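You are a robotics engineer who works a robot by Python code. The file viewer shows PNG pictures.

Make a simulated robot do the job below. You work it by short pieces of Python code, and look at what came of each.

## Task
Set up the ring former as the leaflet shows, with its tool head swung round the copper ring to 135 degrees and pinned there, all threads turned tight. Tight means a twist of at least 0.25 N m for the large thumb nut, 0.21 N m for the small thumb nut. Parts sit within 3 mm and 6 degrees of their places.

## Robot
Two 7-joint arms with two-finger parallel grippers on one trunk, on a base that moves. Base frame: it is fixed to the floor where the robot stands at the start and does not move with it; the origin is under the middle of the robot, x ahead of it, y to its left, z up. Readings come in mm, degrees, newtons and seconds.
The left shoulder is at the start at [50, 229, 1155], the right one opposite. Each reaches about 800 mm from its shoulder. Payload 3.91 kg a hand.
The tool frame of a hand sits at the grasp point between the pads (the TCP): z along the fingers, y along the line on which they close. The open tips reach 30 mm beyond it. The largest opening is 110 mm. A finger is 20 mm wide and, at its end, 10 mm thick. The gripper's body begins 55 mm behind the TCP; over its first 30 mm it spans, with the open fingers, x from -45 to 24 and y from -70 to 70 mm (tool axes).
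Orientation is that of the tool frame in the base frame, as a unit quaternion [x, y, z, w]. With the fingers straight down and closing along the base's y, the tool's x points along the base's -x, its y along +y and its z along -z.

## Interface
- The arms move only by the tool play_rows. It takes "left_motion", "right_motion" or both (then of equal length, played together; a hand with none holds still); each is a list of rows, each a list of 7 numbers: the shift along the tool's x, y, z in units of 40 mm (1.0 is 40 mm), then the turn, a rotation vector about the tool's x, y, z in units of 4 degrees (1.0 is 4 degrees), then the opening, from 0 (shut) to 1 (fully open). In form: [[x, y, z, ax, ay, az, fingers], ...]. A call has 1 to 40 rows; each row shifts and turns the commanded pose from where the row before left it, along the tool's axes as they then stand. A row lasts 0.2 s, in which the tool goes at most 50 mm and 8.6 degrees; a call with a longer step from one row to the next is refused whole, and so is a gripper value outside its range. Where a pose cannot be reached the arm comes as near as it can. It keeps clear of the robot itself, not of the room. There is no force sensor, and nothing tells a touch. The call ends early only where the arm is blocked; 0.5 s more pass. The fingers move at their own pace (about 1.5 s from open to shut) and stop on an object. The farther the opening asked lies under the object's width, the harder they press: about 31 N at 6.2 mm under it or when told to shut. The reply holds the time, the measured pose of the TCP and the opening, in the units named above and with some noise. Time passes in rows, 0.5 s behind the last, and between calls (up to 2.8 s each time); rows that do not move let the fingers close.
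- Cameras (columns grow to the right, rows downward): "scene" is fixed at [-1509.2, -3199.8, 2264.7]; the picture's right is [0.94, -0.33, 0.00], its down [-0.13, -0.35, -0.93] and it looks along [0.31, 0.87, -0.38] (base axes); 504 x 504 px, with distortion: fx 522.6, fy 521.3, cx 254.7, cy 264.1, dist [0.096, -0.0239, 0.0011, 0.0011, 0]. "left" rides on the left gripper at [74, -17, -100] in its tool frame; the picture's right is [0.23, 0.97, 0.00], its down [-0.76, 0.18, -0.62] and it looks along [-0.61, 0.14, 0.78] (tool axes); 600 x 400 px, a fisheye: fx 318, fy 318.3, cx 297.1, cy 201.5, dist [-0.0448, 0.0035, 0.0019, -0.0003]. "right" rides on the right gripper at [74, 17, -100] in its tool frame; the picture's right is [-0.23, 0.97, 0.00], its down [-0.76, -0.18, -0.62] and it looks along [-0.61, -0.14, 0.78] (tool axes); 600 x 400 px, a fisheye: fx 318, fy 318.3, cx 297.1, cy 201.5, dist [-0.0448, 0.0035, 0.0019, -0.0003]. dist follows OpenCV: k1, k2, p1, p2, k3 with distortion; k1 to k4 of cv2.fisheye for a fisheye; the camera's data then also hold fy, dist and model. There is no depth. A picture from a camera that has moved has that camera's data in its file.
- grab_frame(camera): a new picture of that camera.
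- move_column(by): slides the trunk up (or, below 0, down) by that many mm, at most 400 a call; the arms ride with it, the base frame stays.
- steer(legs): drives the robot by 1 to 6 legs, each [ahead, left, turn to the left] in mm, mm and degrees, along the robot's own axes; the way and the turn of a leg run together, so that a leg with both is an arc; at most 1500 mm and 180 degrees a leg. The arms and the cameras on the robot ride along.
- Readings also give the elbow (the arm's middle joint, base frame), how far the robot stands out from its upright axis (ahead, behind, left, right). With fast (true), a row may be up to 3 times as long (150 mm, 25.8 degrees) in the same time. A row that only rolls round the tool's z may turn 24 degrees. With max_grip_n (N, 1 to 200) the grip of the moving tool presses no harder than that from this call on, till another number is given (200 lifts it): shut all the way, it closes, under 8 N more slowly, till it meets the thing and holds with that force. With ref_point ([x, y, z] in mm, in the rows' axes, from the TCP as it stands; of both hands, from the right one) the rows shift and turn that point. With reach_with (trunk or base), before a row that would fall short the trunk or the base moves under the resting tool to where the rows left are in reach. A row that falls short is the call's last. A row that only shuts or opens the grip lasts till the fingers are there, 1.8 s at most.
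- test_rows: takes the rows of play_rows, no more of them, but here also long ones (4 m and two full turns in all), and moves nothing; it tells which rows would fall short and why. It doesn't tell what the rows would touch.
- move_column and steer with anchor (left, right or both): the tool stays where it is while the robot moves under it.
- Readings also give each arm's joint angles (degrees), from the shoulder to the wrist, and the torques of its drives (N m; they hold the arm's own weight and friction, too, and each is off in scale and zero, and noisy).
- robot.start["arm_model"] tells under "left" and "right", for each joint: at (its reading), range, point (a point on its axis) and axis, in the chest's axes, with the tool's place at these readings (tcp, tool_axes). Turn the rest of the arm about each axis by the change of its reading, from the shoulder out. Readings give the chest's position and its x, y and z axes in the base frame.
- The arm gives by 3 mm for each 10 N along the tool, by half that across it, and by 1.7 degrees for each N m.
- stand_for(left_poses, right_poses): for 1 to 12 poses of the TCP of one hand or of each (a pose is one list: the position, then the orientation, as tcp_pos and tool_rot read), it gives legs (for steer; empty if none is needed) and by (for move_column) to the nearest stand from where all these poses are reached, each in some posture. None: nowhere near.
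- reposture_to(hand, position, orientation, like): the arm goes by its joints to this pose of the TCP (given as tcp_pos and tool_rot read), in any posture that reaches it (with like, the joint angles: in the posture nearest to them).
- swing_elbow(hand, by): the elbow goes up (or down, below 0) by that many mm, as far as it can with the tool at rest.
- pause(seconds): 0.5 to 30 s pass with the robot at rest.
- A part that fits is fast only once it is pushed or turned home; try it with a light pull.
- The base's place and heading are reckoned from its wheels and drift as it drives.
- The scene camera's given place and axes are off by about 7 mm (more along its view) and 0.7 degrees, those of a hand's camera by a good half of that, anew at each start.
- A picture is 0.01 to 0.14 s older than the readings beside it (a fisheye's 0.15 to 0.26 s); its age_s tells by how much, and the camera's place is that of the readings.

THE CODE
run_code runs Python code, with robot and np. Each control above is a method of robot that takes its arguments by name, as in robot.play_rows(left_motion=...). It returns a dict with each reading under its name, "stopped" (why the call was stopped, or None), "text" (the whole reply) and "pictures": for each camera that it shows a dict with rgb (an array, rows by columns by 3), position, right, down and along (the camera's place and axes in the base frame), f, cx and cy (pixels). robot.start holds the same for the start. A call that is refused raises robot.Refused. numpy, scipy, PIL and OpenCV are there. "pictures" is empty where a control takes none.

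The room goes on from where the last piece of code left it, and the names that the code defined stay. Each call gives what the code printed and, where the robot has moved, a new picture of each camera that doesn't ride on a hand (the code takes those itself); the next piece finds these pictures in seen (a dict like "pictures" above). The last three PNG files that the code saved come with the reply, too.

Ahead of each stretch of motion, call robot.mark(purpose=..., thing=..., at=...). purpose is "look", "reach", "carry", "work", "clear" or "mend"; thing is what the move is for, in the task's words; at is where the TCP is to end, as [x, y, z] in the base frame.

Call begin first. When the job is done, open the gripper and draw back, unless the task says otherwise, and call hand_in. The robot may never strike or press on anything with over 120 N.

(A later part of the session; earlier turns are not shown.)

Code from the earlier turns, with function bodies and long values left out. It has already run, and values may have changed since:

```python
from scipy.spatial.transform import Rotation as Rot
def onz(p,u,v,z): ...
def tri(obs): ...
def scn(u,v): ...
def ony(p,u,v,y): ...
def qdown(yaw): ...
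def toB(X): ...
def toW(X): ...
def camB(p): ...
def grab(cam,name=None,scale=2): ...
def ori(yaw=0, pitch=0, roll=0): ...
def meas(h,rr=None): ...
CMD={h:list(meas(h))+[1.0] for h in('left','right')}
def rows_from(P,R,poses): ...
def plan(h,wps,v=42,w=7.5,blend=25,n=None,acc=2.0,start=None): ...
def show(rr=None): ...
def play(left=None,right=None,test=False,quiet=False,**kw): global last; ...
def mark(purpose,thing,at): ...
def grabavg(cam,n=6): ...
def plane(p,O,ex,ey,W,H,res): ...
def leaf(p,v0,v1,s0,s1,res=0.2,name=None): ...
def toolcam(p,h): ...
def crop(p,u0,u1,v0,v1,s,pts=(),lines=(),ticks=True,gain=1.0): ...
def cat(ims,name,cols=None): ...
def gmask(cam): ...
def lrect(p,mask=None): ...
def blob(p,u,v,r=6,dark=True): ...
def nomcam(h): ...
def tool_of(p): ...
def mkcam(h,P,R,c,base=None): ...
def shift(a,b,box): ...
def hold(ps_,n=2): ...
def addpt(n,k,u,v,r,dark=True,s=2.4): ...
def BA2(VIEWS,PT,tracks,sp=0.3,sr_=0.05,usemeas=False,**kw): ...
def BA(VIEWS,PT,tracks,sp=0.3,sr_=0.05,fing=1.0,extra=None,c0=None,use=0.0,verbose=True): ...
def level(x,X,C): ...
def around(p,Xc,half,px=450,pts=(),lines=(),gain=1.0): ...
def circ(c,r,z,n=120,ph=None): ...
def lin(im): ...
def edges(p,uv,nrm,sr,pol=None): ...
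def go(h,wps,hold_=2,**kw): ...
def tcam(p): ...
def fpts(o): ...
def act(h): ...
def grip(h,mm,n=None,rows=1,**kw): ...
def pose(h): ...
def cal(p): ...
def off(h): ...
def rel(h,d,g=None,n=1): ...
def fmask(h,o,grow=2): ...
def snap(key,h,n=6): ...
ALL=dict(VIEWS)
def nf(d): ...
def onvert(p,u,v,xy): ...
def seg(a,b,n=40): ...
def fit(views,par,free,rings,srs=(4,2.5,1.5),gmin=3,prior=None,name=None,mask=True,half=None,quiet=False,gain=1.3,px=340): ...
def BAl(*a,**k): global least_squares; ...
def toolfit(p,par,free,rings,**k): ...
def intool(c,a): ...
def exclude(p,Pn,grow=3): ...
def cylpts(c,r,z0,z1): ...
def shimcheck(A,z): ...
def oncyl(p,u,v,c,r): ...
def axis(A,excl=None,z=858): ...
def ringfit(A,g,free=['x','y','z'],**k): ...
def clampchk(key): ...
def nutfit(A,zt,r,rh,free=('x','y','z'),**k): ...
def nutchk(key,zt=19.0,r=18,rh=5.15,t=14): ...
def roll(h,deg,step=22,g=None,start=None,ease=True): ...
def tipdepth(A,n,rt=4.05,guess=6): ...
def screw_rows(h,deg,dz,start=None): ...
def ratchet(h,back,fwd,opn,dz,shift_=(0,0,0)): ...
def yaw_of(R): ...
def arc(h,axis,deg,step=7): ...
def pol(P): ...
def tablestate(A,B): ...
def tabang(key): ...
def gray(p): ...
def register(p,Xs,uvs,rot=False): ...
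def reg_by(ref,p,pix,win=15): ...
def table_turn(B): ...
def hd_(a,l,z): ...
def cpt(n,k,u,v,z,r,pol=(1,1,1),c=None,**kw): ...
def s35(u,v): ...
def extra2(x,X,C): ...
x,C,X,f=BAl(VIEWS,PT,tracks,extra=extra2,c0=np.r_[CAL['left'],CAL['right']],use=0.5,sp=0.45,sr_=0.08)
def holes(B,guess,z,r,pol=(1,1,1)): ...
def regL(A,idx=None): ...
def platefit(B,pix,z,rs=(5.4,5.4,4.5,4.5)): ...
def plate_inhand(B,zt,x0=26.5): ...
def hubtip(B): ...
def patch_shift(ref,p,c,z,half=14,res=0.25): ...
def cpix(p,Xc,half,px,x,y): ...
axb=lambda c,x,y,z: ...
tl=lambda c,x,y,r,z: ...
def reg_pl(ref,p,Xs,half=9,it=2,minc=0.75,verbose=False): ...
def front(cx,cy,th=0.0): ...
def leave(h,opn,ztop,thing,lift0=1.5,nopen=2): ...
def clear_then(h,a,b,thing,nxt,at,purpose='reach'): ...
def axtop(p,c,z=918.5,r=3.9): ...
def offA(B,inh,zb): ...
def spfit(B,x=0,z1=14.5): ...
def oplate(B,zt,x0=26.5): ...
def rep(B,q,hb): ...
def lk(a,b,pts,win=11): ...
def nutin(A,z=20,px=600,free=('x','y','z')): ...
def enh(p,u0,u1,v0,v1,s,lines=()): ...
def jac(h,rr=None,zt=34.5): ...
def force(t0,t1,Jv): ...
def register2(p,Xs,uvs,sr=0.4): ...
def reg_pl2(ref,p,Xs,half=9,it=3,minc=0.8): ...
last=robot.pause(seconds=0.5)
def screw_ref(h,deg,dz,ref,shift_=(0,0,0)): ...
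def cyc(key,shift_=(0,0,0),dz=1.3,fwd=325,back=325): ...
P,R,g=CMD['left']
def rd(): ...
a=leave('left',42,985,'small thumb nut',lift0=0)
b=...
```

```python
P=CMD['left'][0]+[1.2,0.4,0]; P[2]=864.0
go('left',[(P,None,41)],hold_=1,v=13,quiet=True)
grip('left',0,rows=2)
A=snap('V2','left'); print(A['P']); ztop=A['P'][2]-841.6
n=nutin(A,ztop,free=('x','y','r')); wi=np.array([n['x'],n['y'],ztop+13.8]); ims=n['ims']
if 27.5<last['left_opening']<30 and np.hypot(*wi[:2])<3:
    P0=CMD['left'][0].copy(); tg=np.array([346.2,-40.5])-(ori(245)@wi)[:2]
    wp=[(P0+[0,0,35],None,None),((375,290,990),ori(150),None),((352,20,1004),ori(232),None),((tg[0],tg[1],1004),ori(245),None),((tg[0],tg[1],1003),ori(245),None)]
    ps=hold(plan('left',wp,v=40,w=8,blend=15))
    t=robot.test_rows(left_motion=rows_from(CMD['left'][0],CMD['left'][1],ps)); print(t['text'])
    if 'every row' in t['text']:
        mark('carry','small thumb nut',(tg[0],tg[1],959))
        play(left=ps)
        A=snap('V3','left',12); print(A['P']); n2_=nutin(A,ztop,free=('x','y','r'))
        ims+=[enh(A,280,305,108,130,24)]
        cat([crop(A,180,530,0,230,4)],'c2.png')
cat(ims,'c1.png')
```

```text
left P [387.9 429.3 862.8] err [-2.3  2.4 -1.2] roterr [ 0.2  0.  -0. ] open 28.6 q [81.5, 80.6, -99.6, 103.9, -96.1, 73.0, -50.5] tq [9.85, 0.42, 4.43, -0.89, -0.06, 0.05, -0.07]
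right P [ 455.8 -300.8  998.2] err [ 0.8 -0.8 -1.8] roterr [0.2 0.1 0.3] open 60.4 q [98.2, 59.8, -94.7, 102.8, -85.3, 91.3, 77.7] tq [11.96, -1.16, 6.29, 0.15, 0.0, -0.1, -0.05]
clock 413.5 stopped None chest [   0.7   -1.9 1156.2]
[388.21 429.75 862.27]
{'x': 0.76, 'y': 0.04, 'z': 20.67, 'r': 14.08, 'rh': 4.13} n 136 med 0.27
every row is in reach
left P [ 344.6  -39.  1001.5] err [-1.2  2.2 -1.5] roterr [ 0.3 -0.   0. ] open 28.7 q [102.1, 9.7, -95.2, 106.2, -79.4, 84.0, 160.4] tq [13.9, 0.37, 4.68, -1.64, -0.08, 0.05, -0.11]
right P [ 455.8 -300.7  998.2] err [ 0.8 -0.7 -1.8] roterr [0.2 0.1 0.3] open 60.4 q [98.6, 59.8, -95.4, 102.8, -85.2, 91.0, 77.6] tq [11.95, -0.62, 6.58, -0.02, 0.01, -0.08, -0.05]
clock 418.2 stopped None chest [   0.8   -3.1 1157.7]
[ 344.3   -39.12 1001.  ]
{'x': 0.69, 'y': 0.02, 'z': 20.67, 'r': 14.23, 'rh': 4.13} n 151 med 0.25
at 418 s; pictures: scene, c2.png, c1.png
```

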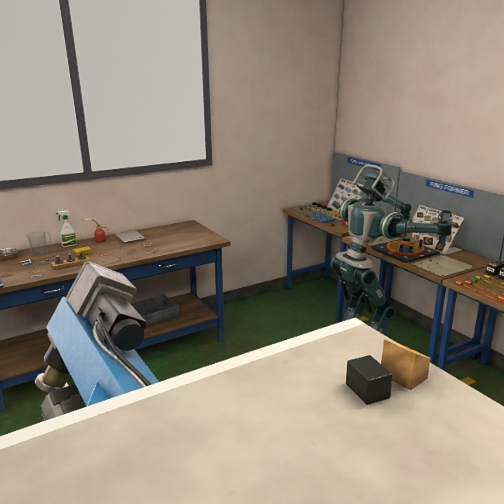

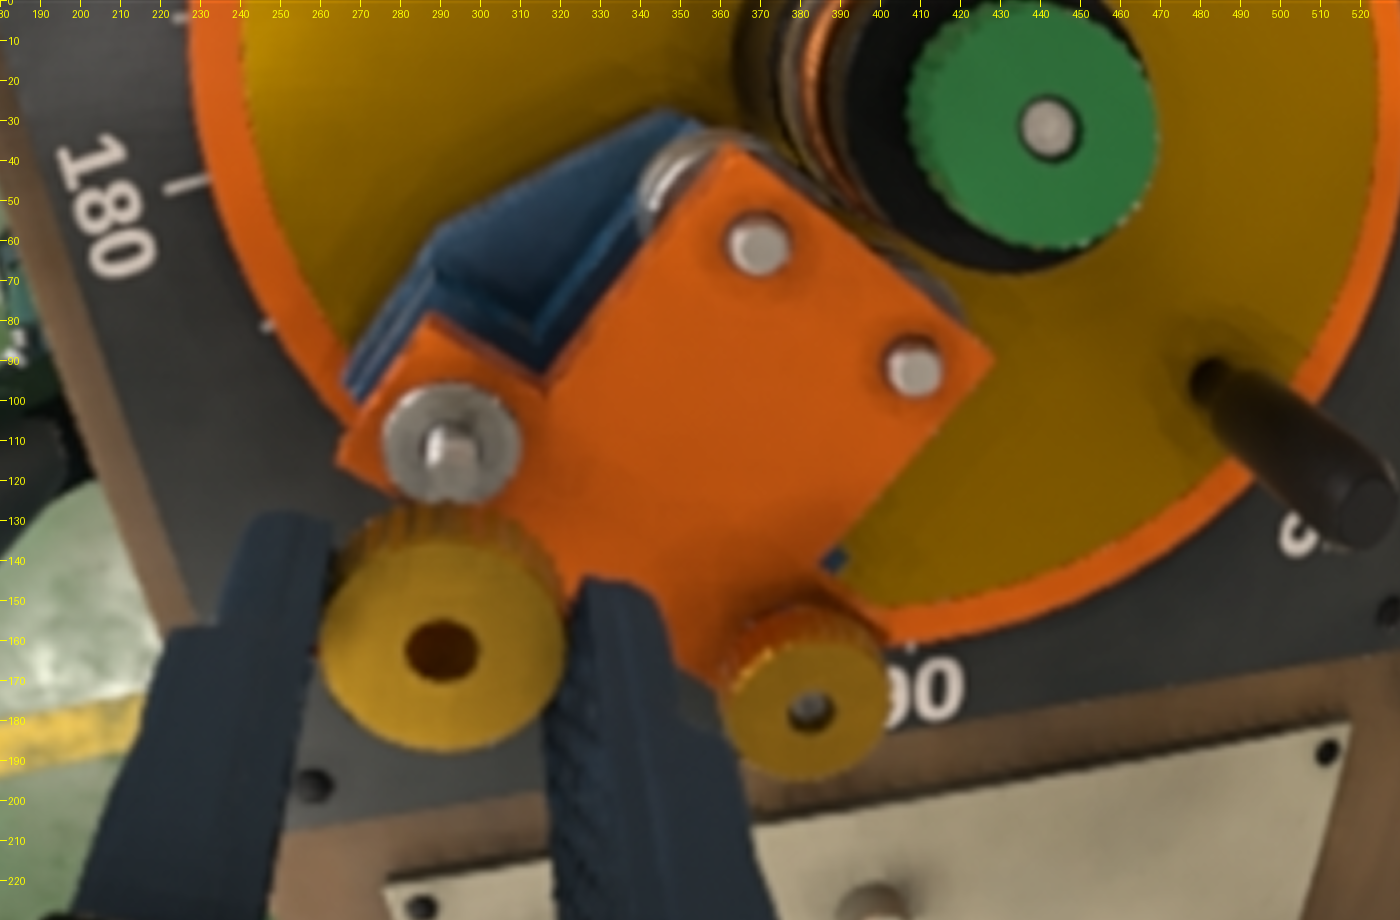

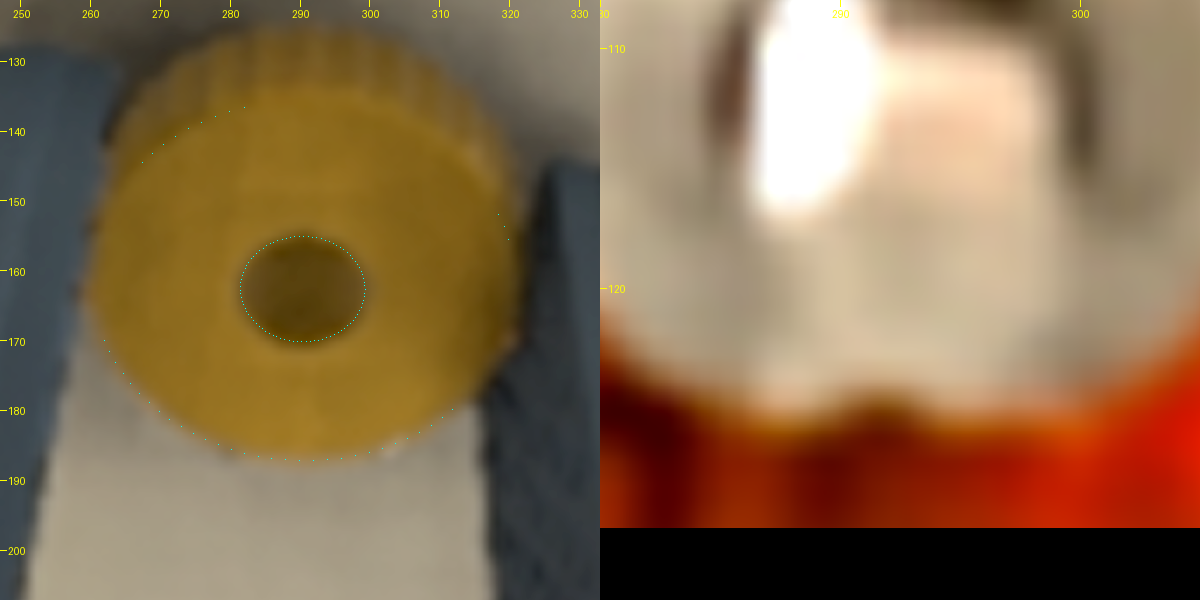

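```python
V3=A
ws=fit([dict(V3,mask=np.ones((400,600),np.uint8))],dict(x=345,y=-39,z=917.7,r=11.1),['x','y','r'],[dict(r='r',z='z',pol=[1,-0.6,-1],sel=lambda ph,p:np.sin(ph+0.4)>-0.6)],gmin=2,px=500)
t1=onz(V3,293.0,120.3,932); hb=hubtip(V3); print(t1,'from hub',np.array([hb['x'],hb['y']])+[-94.2,-43.7])
tS=np.r_[(t1[:2]+[ws['x'],ws['y']])/2,932]-0.45*V3['R'][:,0]*[1,1,0]; wi[0]=0.72; d=tS-axb(V3,*wi); print(tS,d)
P=CMD['left'][0]+[d[0]*0.8,d[1]*0.8,0]; P[2]=972
go('left',[(P,None,None)],v=12,hold_=2)
A=snap('V4','left'); print(A['P'])
LMV=[np.r_[onz(V3,442,32,933),8],np.r_[onz(V3,369.5,61.5,918.5),7],np.r_[onz(V3,408.5,93,918.5),7],onz(V3,317,97,915.2),onz(V3,287,81,915.2),onz(V3,428,89.5,915.2),np.r_[onz(V3,382.5,177.5,934),8],np.r_[onz(V3,247,81,839),9],np.r_[onz(V3,223,46.5,839),9]]
A9=reg_pl(V3,A,LMV,verbose=True); d=tS-axb(A9,*wi); print(A9['P'],d)
t0=np.array(last['left_joint torques'])
```

```text
{'x': 344.57, 'y': -38.25, 'z': 917.7, 'r': 11.13} n 66 med 0.15
{'x': 440.08, 'y': 5.41, 'z': 933.0, 'r': 4.01} n 93 med 0.04
[345.08 -38.27 932.  ] from hub [345.88 -38.29]
[344.63 -38.67 932.  ] [ -0.03  -0.37 -34.53]
left P [344.6 -39.3 970.3] err [-1.3  2.2 -1.7] roterr [0.2 0.1 0.2] open 28.7 q [99.2, 9.4, -98.3, 106.7, -83.1, 81.2, 161.5] tq [14.16, 0.04, 4.55, -2.5, -0.1, -0.01, -0.02]
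right P [ 455.8 -300.8  998.2] err [ 0.8 -0.8 -1.8] roterr [0.2 0.1 0.3] open 60.4 q [98.6, 59.8, -95.4, 102.8, -85.2, 91.0, 77.6] tq [11.68, -1.39, 6.45, 0.11, 0.0, -0.06, -0.09]
clock 419.8 stopped None chest [   0.9   -3.1 1157.7]
[344.08 -39.56 969.37]
reg [ 0.01  0.12  0.12  0.05 -0.02 -0.02] res 0.38
[440.    5.4 933. ] [-0.09 -0.13  0.99]
[397.  -13.  918.5] [ 0.05 -0.05  0.97]
[420.4 -36.9 918.5] [-0.03  0.28  0.94]
[361.5 -32.4 915.2] [-0.03  0.9   0.96]
[345.2 -18.1 915.2] [0.07 0.39 0.91]
[435.4 -37.1 915.2] [ 0.23 -0.29  0.99]
[395.7 -88.7 934. ] [ 0.3  -0.    0.99]
[303.8 -32.1 839. ] [-0.35 -0.74  0.99]
[291.9   4.3 839. ] [-0.12 -0.6   0.99]
reg [-0.05 -0.08  0.07  0.04 -0.02 -0.02] res 0.37
[344.03 -39.53 969.56] [ 0.24  0.06 -3.09]
at 420 s; pictures: scene
```

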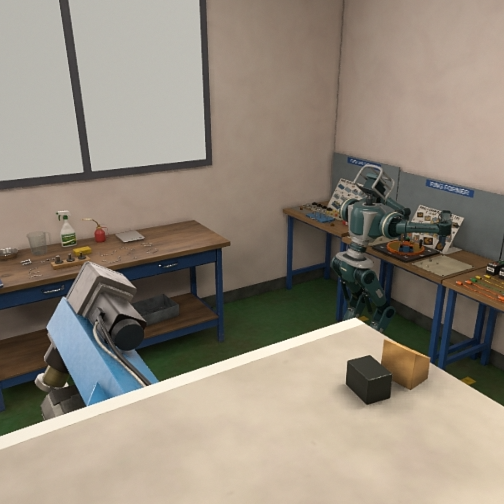

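```python
t0=np.array([14.1,0.2,4.6,-2.1,-0.08,0.03,-0.08])
P,R,g=CMD['left']; P=P+[0.2,0.1,0]
ps=[(P+[0,0,dz],R,g) for dz in (-1.5,-3.5,-5.5,-7)]
play(left=hold(ps,3))
A=snap('V5','left'); A9=reg_pl(V3,A,LMV); d=tS-axb(A9,*wi); print(A['P'],A9['P'],d); n=nutin(A,ztop,free=('x','y','r'))
print('F',force(t0,np.array(last['left_joint torques']),jac('left')[0]))
```

```text
left P [345.  -40.  963.3] err [-1.   1.4 -1.7] roterr [0.2 0.1 0.2] open 28.7 q [98.5, 9.2, -98.9, 106.5, -83.9, 80.7, 161.5] tq [15.2, -0.01, 4.69, -1.24, -0.05, 0.02, -0.11]
right P [ 455.8 -300.8  998.2] err [ 0.8 -0.8 -1.8] roterr [0.2 0.1 0.3] open 60.4 q [98.6, 59.8, -95.4, 102.8, -85.2, 91.0, 77.6] tq [11.91, -1.18, 6.47, -0.09, 0.0, -0.06, -0.04]
clock 421.3 stopped None chest [   0.9   -3.1 1157.7]
reg [-0.14 -0.34 -0.64  0.02 -0.1   0.02] res 0.66
reg [-0.2  -0.06  0.    0.02 -0.06  0.03] res 0.66
[344.51 -39.39 962.89] [344.17 -39.8  962.25] [0.15 0.24 4.21]
{'x': 0.7, 'y': 0.01, 'z': 20.67, 'r': 14.24, 'rh': 4.13} n 137 med 0.32
F [ 0.22 -0.01 -0.84]
at 421 s; pictures: scene
```

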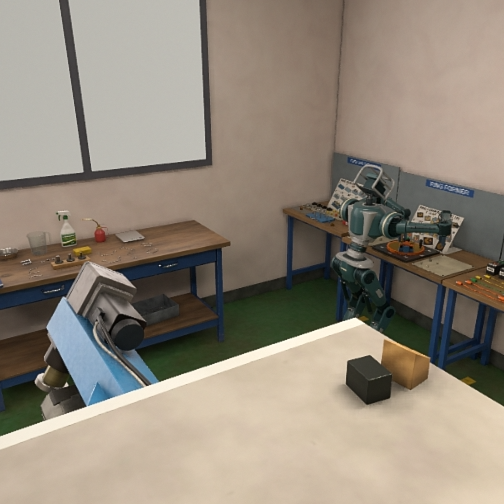

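```python
P,R,g=CMD['left']
play(left=hold([(P+[0,0,dz],R,g) for dz in (-2,-4,-5.3)],2))
A=snap('V6','left'); A9=reg_pl(V3,A,LMV); d=tS-axb(A9,*wi); print(A['P'],A9['P'],d); n=nutin(A,ztop,free=('x','y','r'))
print('F',force(t0,np.array(last['left_joint torques']),jac('left')[0]))
```

```text
left P [344.9 -40.7 959.4] err [-1.1  0.7 -0.3] roterr [0.1 0.1 0.2] open 28.7 q [98.2, 9.2, -99.2, 106.4, -84.4, 80.3, 161.5] tq [13.89, 0.95, 4.09, -2.26, -0.35, 0.56, -0.02]
right P [ 455.6 -301.   998.2] err [ 0.6 -1.  -1.8] roterr [0.2 0.1 0.3] open 60.4 q [98.6, 59.8, -95.4, 102.8, -85.2, 91.0, 77.6] tq [11.62, -1.38, 6.22, -0.02, -0.02, -0.04, -0.07]
clock 422.4 stopped None chest [   0.6   -3.4 1157.7]
reg [-0.34  0.86  0.09  0.03 -0.09  0.  ] res 0.84
reg [-0.23  0.    0.08  0.02 -0.07  0.01] res 0.82
[344.52 -41.13 958.9 ] [343.94 -40.27 959.07] [0.38 0.82 7.4 ]
{'x': 0.65, 'y': -0.0, 'z': 20.67, 'r': 14.2, 'rh': 4.13} n 142 med 0.42
F [-1.41 -2.19  0.17]
at 422 s; pictures: scene
```

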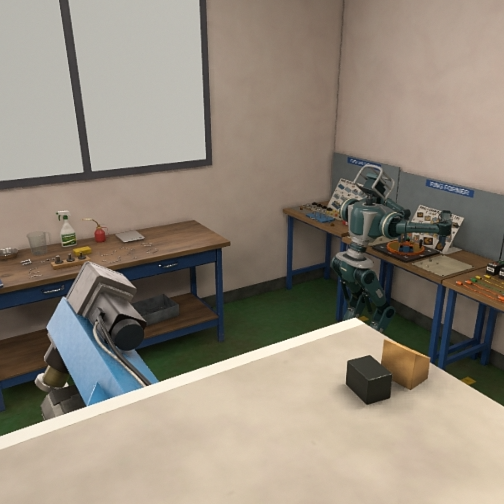

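```python
P,R,g=CMD['left']
mark('work','small thumb nut',(P[0],P[1],953))
ok=screw_ref('left',325,1.3,(0.65,0,0),shift_=(-0.5,-0.9,-0.5))
if ok:
    A=snap('V7','left'); print(A['P']); n=nutin(A,ztop,free=('x','y','r'))
    F=force(t0,np.array(last['left_joint torques']),jac('left')[0]); print('F',F)
    cat(n['ims']+[crop(A,140,440,20,220,3,gain=1.3)],'c1.png')
```

```text
left P [345.4 -39.3 957.1] err [-0.5  3.1 -0.8] roterr [ 0.1 -0.2  0. ] open 28.7 q [92.3, 9.8, -93.9, 106.5, -89.0, 86.0, -163.4] tq [13.26, -2.26, 3.89, -1.32, -0.15, 0.07, -0.13]
right P [ 455.6 -300.8  998.5] err [ 0.6 -0.8 -1.5] roterr [0.2 0.1 0.3] open 60.4 q [98.6, 59.8, -95.4, 102.8, -85.2, 91.0, 77.6] tq [11.24, -1.34, 6.37, 0.35, -0.04, -0.1, -0.05]
clock 426.0 stopped None chest [   0.6   -3.2 1157.5]
[344.65 -39.94 956.85]
{'x': 0.45, 'y': 0.13, 'z': 20.67, 'r': 14.27, 'rh': 4.13} n 136 med 0.28
F [-0.14 -0.04  2.44]
at 426 s; pictures: scene, c1.png
```

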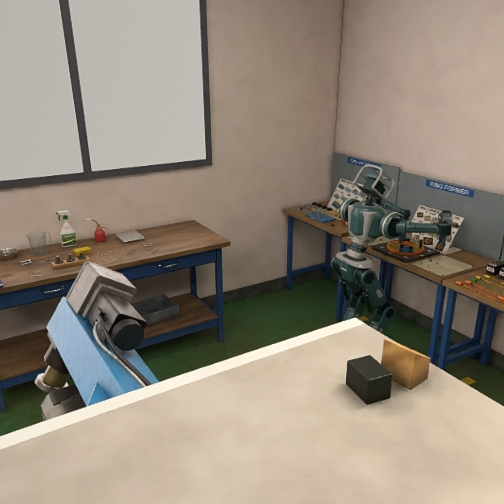

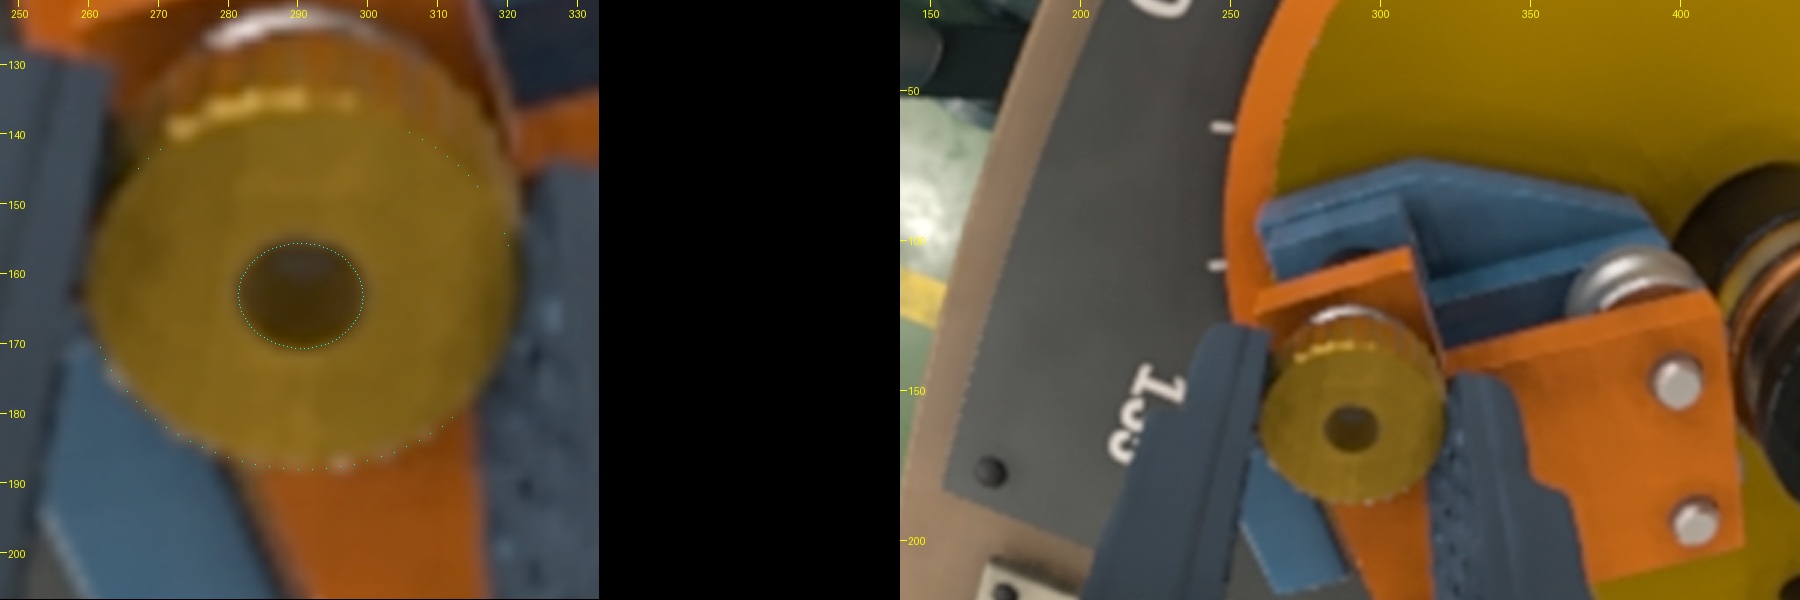

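```python
P,R,g=CMD['left']; c=P+R@np.array([0.45,0.1,0])+[0,0,0.8]
log=[]
for i in range(3):
    tq=cyc('V8_%d'%i,shift_=(c-P) if i==0 else (0,0,0.3))
    if abs(tq+0.1)>0.15 or last['stopped'] or last['left_opening']>29.05: break
cat(log+[crop(cal(ALL['U8_4']),250,330,125,205,5.6,gain=1.6)],'c1.png')
```

```text
{'x': -0.28, 'y': 0.15, 'z': 19.5, 'r': 14.18, 'rh': 4.13} n 135 med 0.31
V8_0 stopped None P [345.5 -39.3 955.9] cmd [345.9 -41.9 957.4] open 28.6 j7 -163.4 tq7 -0.06 F [0.8 1.9 0.1]
{'x': 0.04, 'y': -0.01, 'z': 19.5, 'r': 14.31, 'rh': 4.13} n 135 med 0.37
V8_1 stopped None P [344.9 -40.4 953.6] cmd [345.9 -41.9 956.4] open 29.1 j7 -163.1 tq7 -0.22 F [-0.3  0.3  0.4]
at 442 s; pictures: scene, c1.png
```

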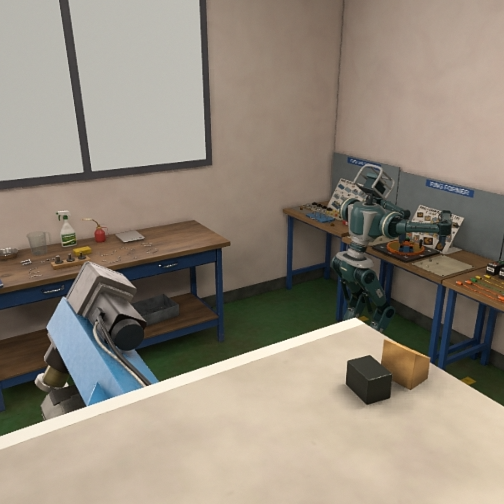

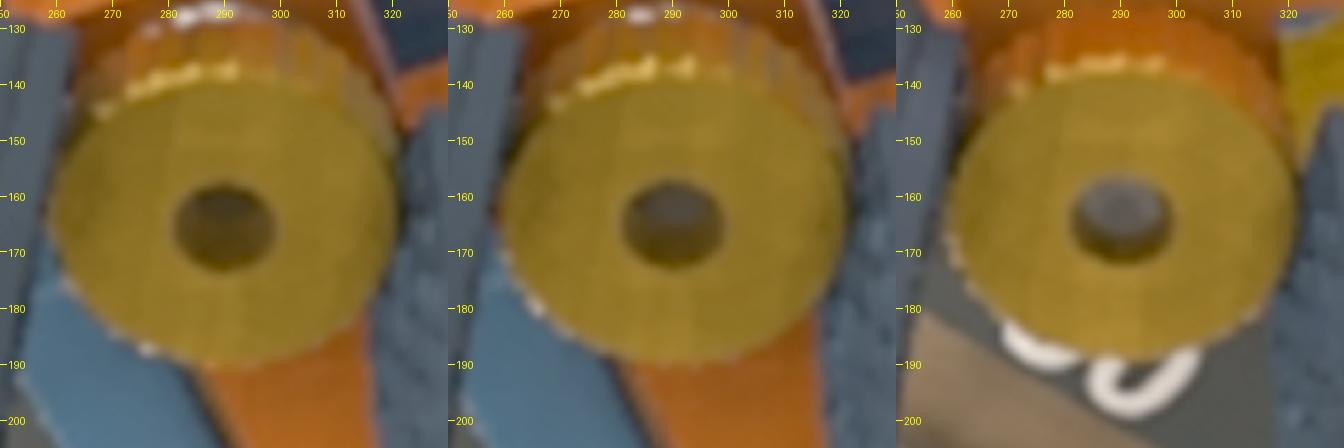

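```python
cyc('V8_2',shift_=(0,0,0.4)); cyc('V8_3',shift_=(0,0,0.6))
cat(log+[crop(cal(ALL['U8_4']),250,330,125,205,5.6,gain=1.6)],'c1.png',3)
```

```text
{'x': 0.02, 'y': 0.06, 'z': 19.5, 'r': 14.27, 'rh': 4.13} n 137 med 0.35
V8_2 stopped None P [344.3 -41.5 953.7] cmd [345.9 -41.9 955.5] open 28.9 j7 -163.2 tq7 -0.17 F [-0.5 -0.3 -2.5]
{'x': 1.03, 'y': -0.09, 'z': 19.5, 'r': 14.16, 'rh': 4.13} n 131 med 0.28
V8_3 stopped None P [345.  -40.5 953.8] cmd [345.9 -41.9 954.8] open 28.4 j7 -163.2 tq7 -0.35 F [-0.4 -0.1  1.6]
at 458 s; pictures: scene, c1.png
```

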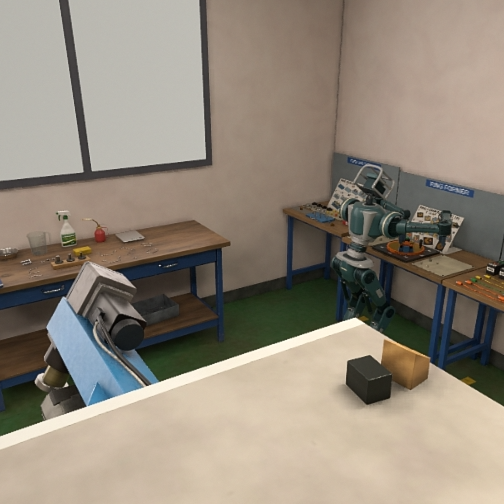

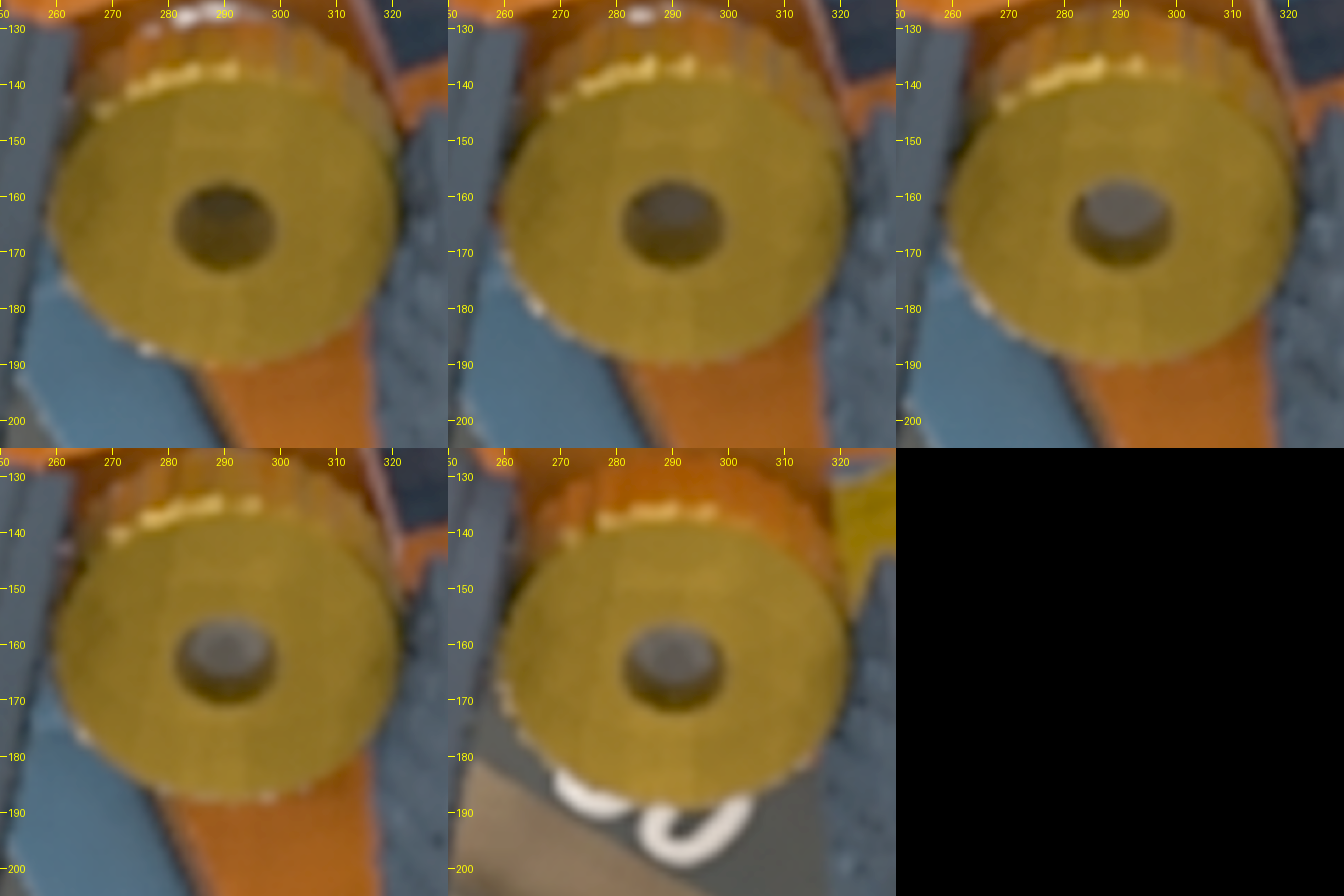

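```python
for i in range(3):
    play(left=roll('left',2.0,ease=False),quiet=True); tq=rd()
    if tq<-0.5: break
A=snap('V9','left')
cat([crop(cal(ALL[k]),255,325,120,195,9,gain=1.5) for k in ('V8_3','V9')],'c1.png')
```

```text
j7 -164.7 tq7 -0.51 open 28.5 roterr [-0.16  0.01  0.78]
at 459 s; pictures: scene, c1.png
```

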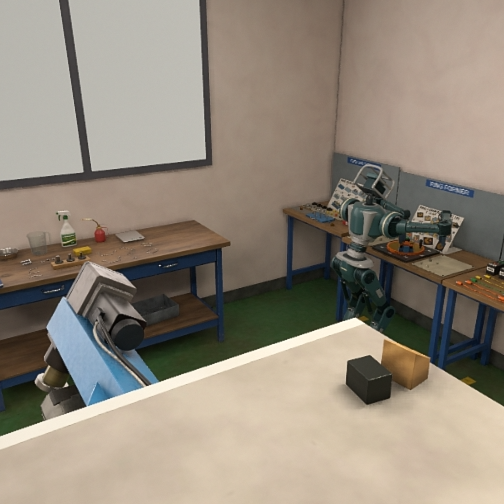

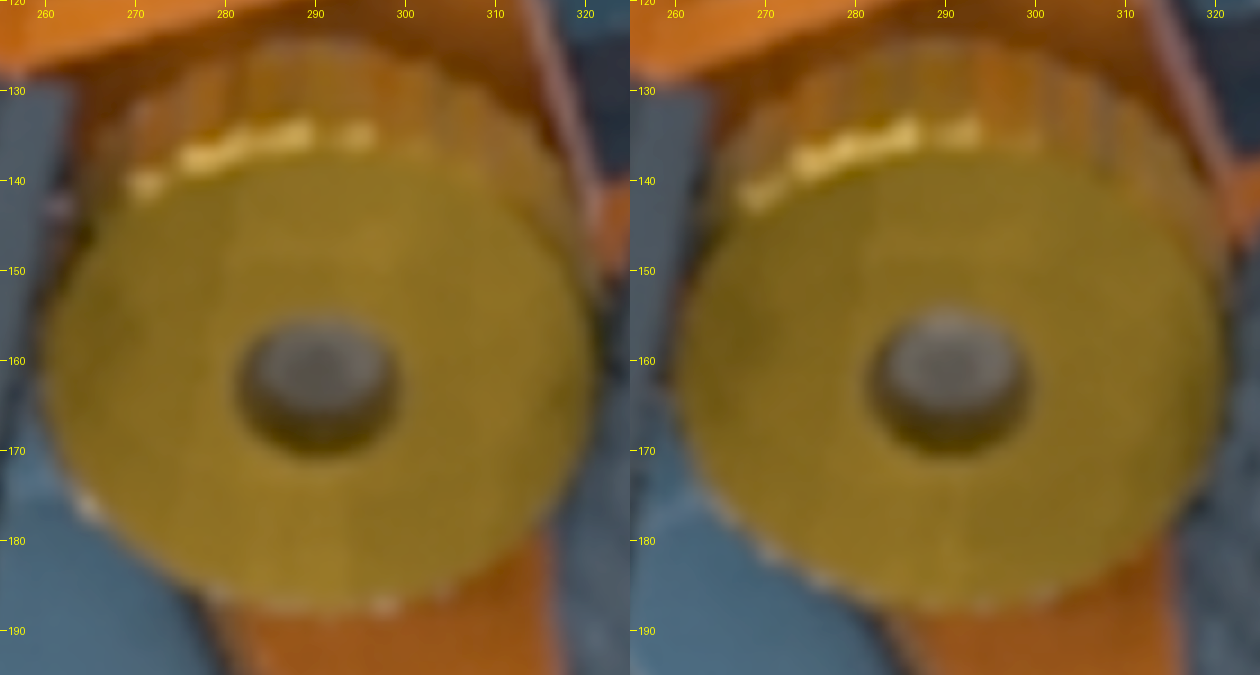

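```python
a=leave('left',42,990,'small thumb nut',lift0=0)
b=plan('left',[((352,30,1030),ori(-55),60)],start=a[-1],v=40,w=8,acc=1.5)
c_=plan('left',[((365,140,1000),ori(-20,3,-12),70),((370,190,950),ori(-5,6,-24),70)],start=b[-1],v=40,w=8,acc=1.5)
t=robot.test_rows(left_motion=rows_from(CMD['left'][0],CMD['left'][1],a+b+c_)); print(t['text'])
if 'every row' in t['text']:
    mark('clear','small thumb nut',c_[-1][0])
    play(left=hold(a+b,1),quiet=True); F1=snap('F1','left')
    play(left=hold(c_,2)); F2=snap('F2','left'); F3=snap('F3','right')
    cat([crop(F1,0,600,0,300,3,gain=1.1)],'c1.png'); cat([crop(F2,0,330,0,270,5,gain=1.2)],'c2.png'); cat([crop(F3,0,600,0,400,2.5,gain=1.1)],'c3.png')
```

```text
every row is in reach
left P [368.8 192.1 949.1] err [-1.2  2.1 -0.9] roterr [ 0.2 -0.   0.3] open 70.1 q [83.0, 69.7, -89.7, 126.3, -84.7, 64.3, -132.0] tq [10.65, -0.61, 4.41, -0.35, 0.15, -0.21, -0.06]
right P [ 455.8 -300.9  998.2] err [ 0.8 -0.9 -1.8] roterr [0.2 0.1 0.3] open 60.4 q [98.6, 59.8, -95.4, 102.8, -85.2, 91.0, 77.6] tq [11.85, -1.65, 6.42, 0.0, -0.03, -0.02, -0.06]
clock 464.0 stopped None chest [   1.    -3.6 1157.5]
at 464 s; pictures: scene, c1.png, c2.png, c3.png
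```

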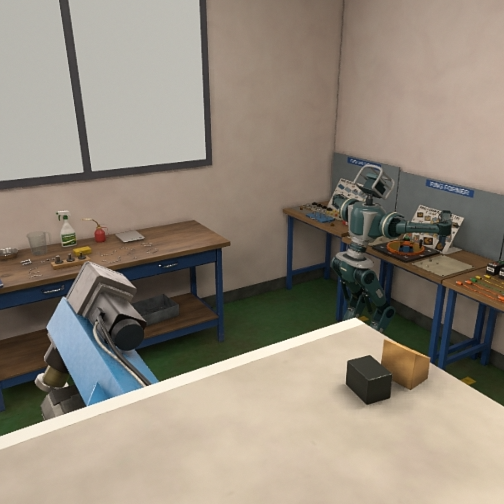

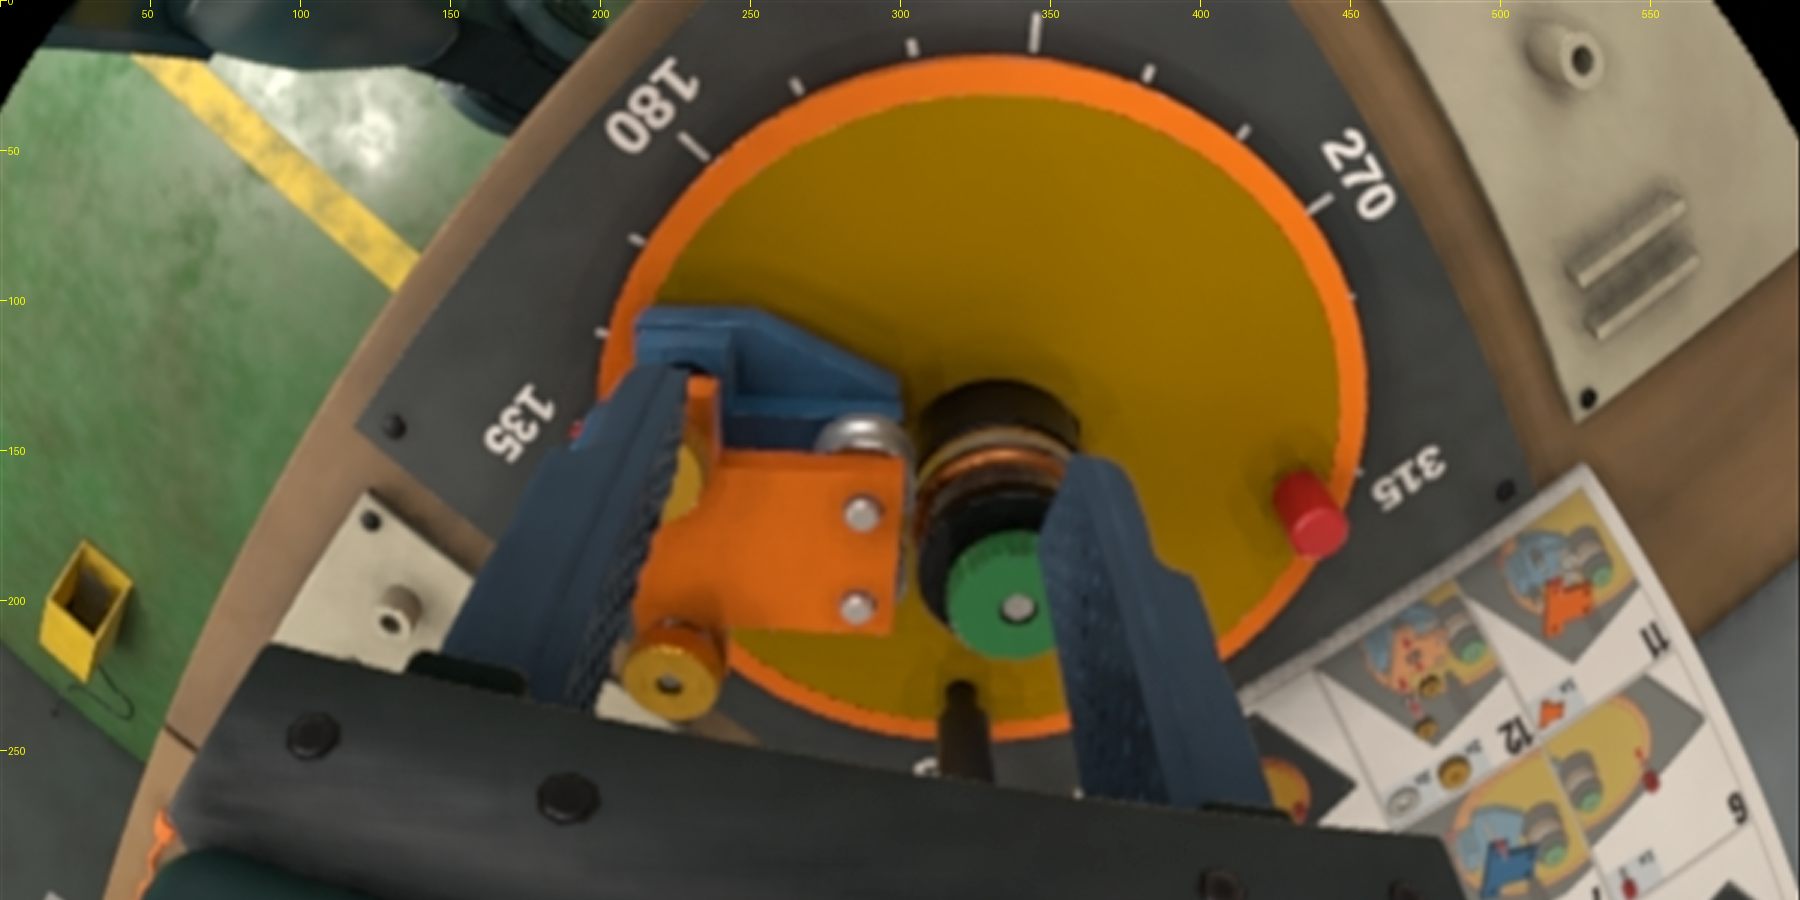

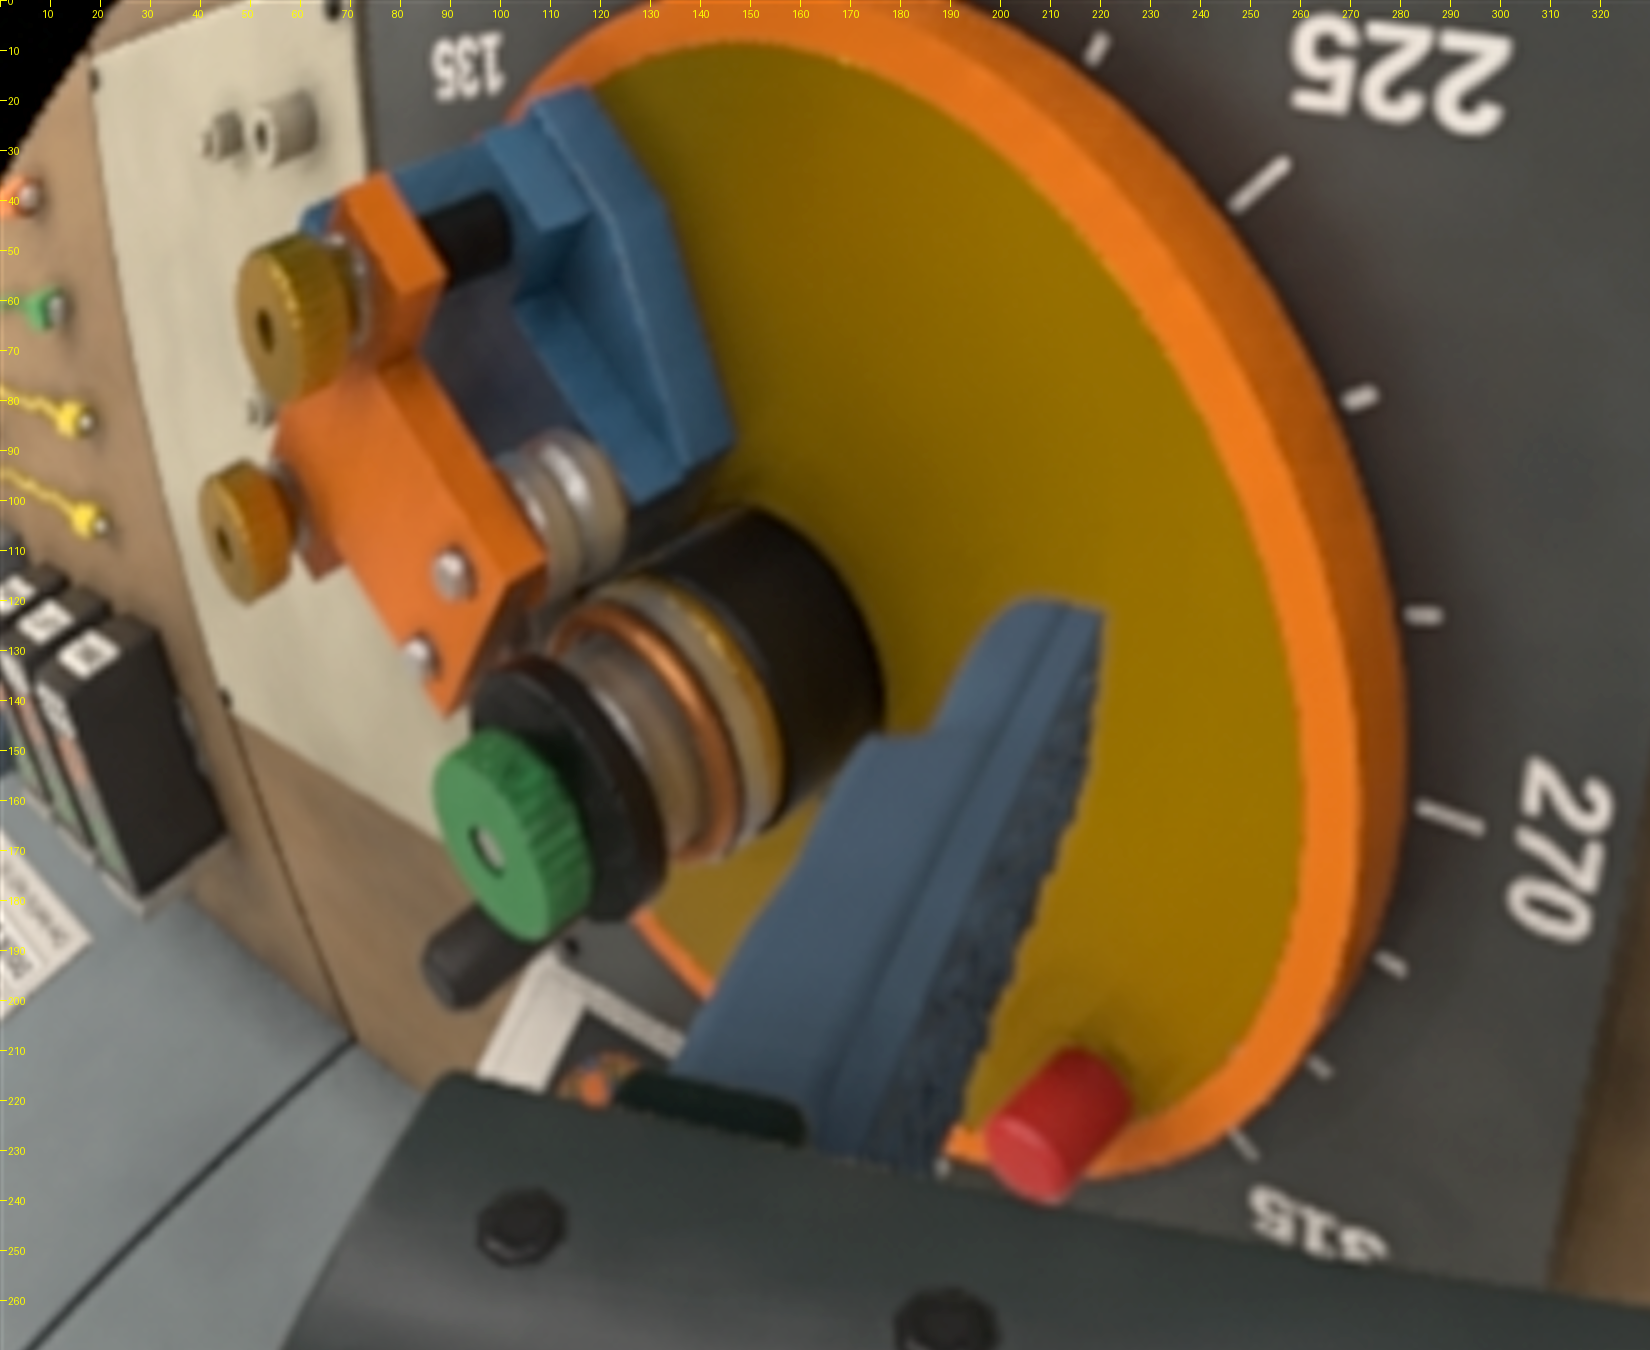

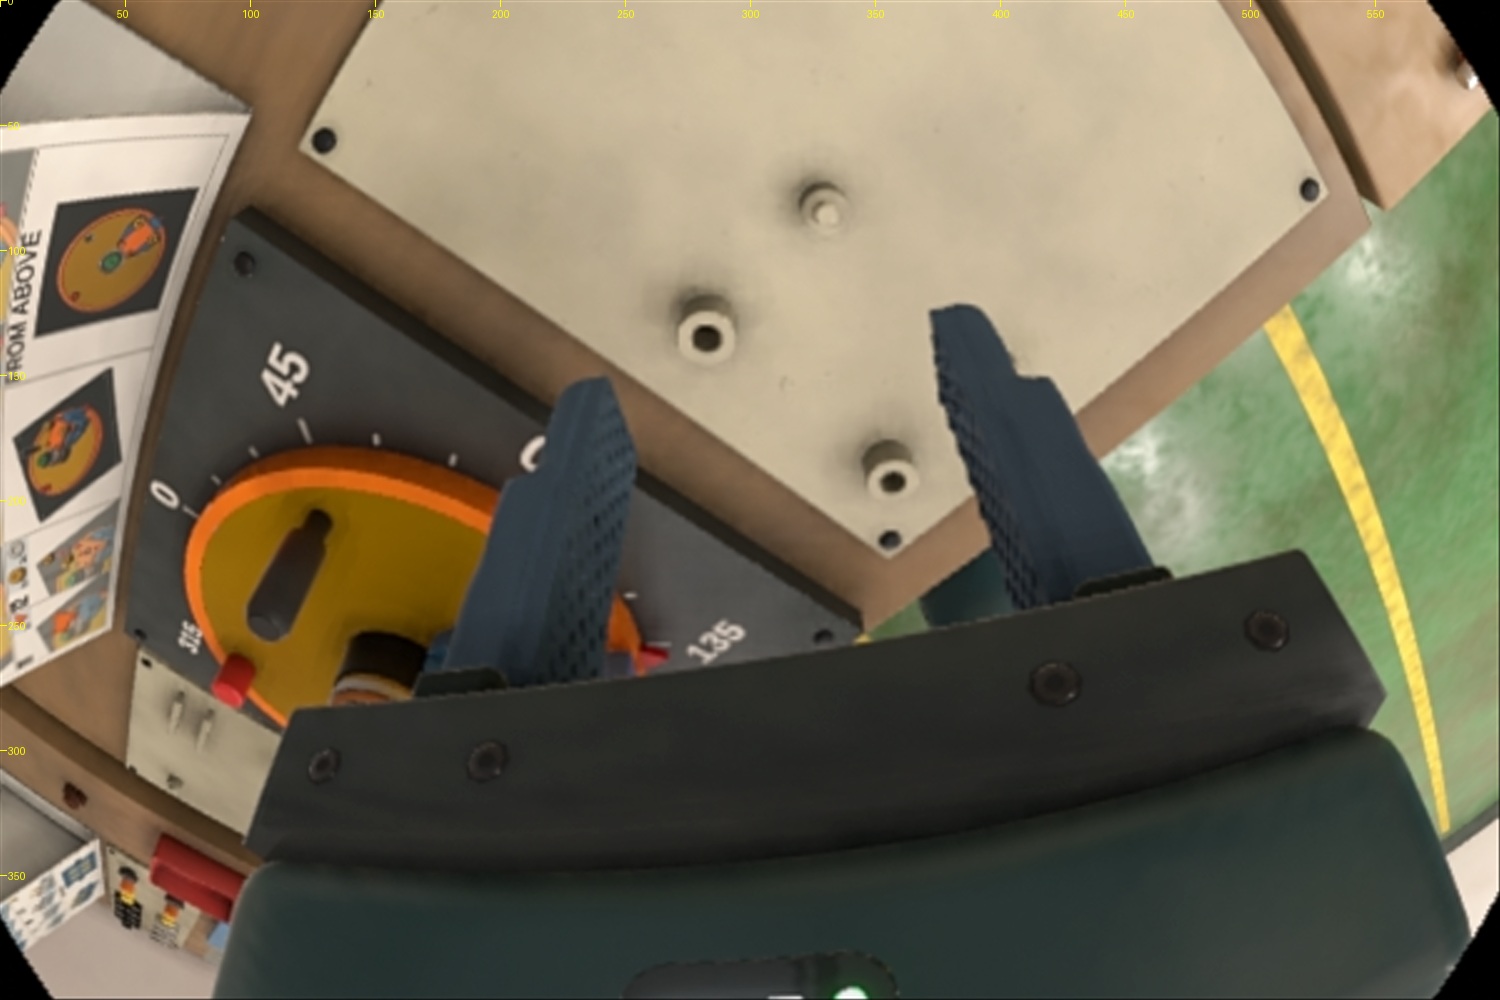

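```python
for nm,c in (('S1',(396.3,-89.5)),('S2',(345.2,-39.0))):
    vs=[dict(F2,mask=np.ones((400,600),np.uint8))]+([dict(F1,mask=np.ones((400,600),np.uint8)),dict(V3,mask=np.ones((400,600),np.uint8))] if nm=='S1' else [])
    q=fit(vs,dict(x=c[0],y=c[1],z=933.5,rh=4.1),['x','y','z'] if nm=='S1' else ['x','z'],[dict(r='rh',z='z',pol=[1,0.7,0])],gmin=0.5,srs=(3,2,1.5))
ims=[crop(F2,35,95,35,125,9,gain=1.4),around(F2,(518,85,870),28,600,gain=1.2),around(cal(ALL['O1']),(518,85,870),28,600,gain=1.2)]
cat(ims,'c1.png')
cat([crop(C['R5'],190,500,10,150,5.5)],'c2.png')
```

```text
{'x': 395.9, 'y': -89.26, 'z': 934.04, 'rh': 4.1} n 251 med 0.19
{'x': 346.66, 'y': -39.0, 'z': 933.9, 'rh': 4.1} n 92 med 0.11
at 464 s; pictures: c1.png, c2.png
```

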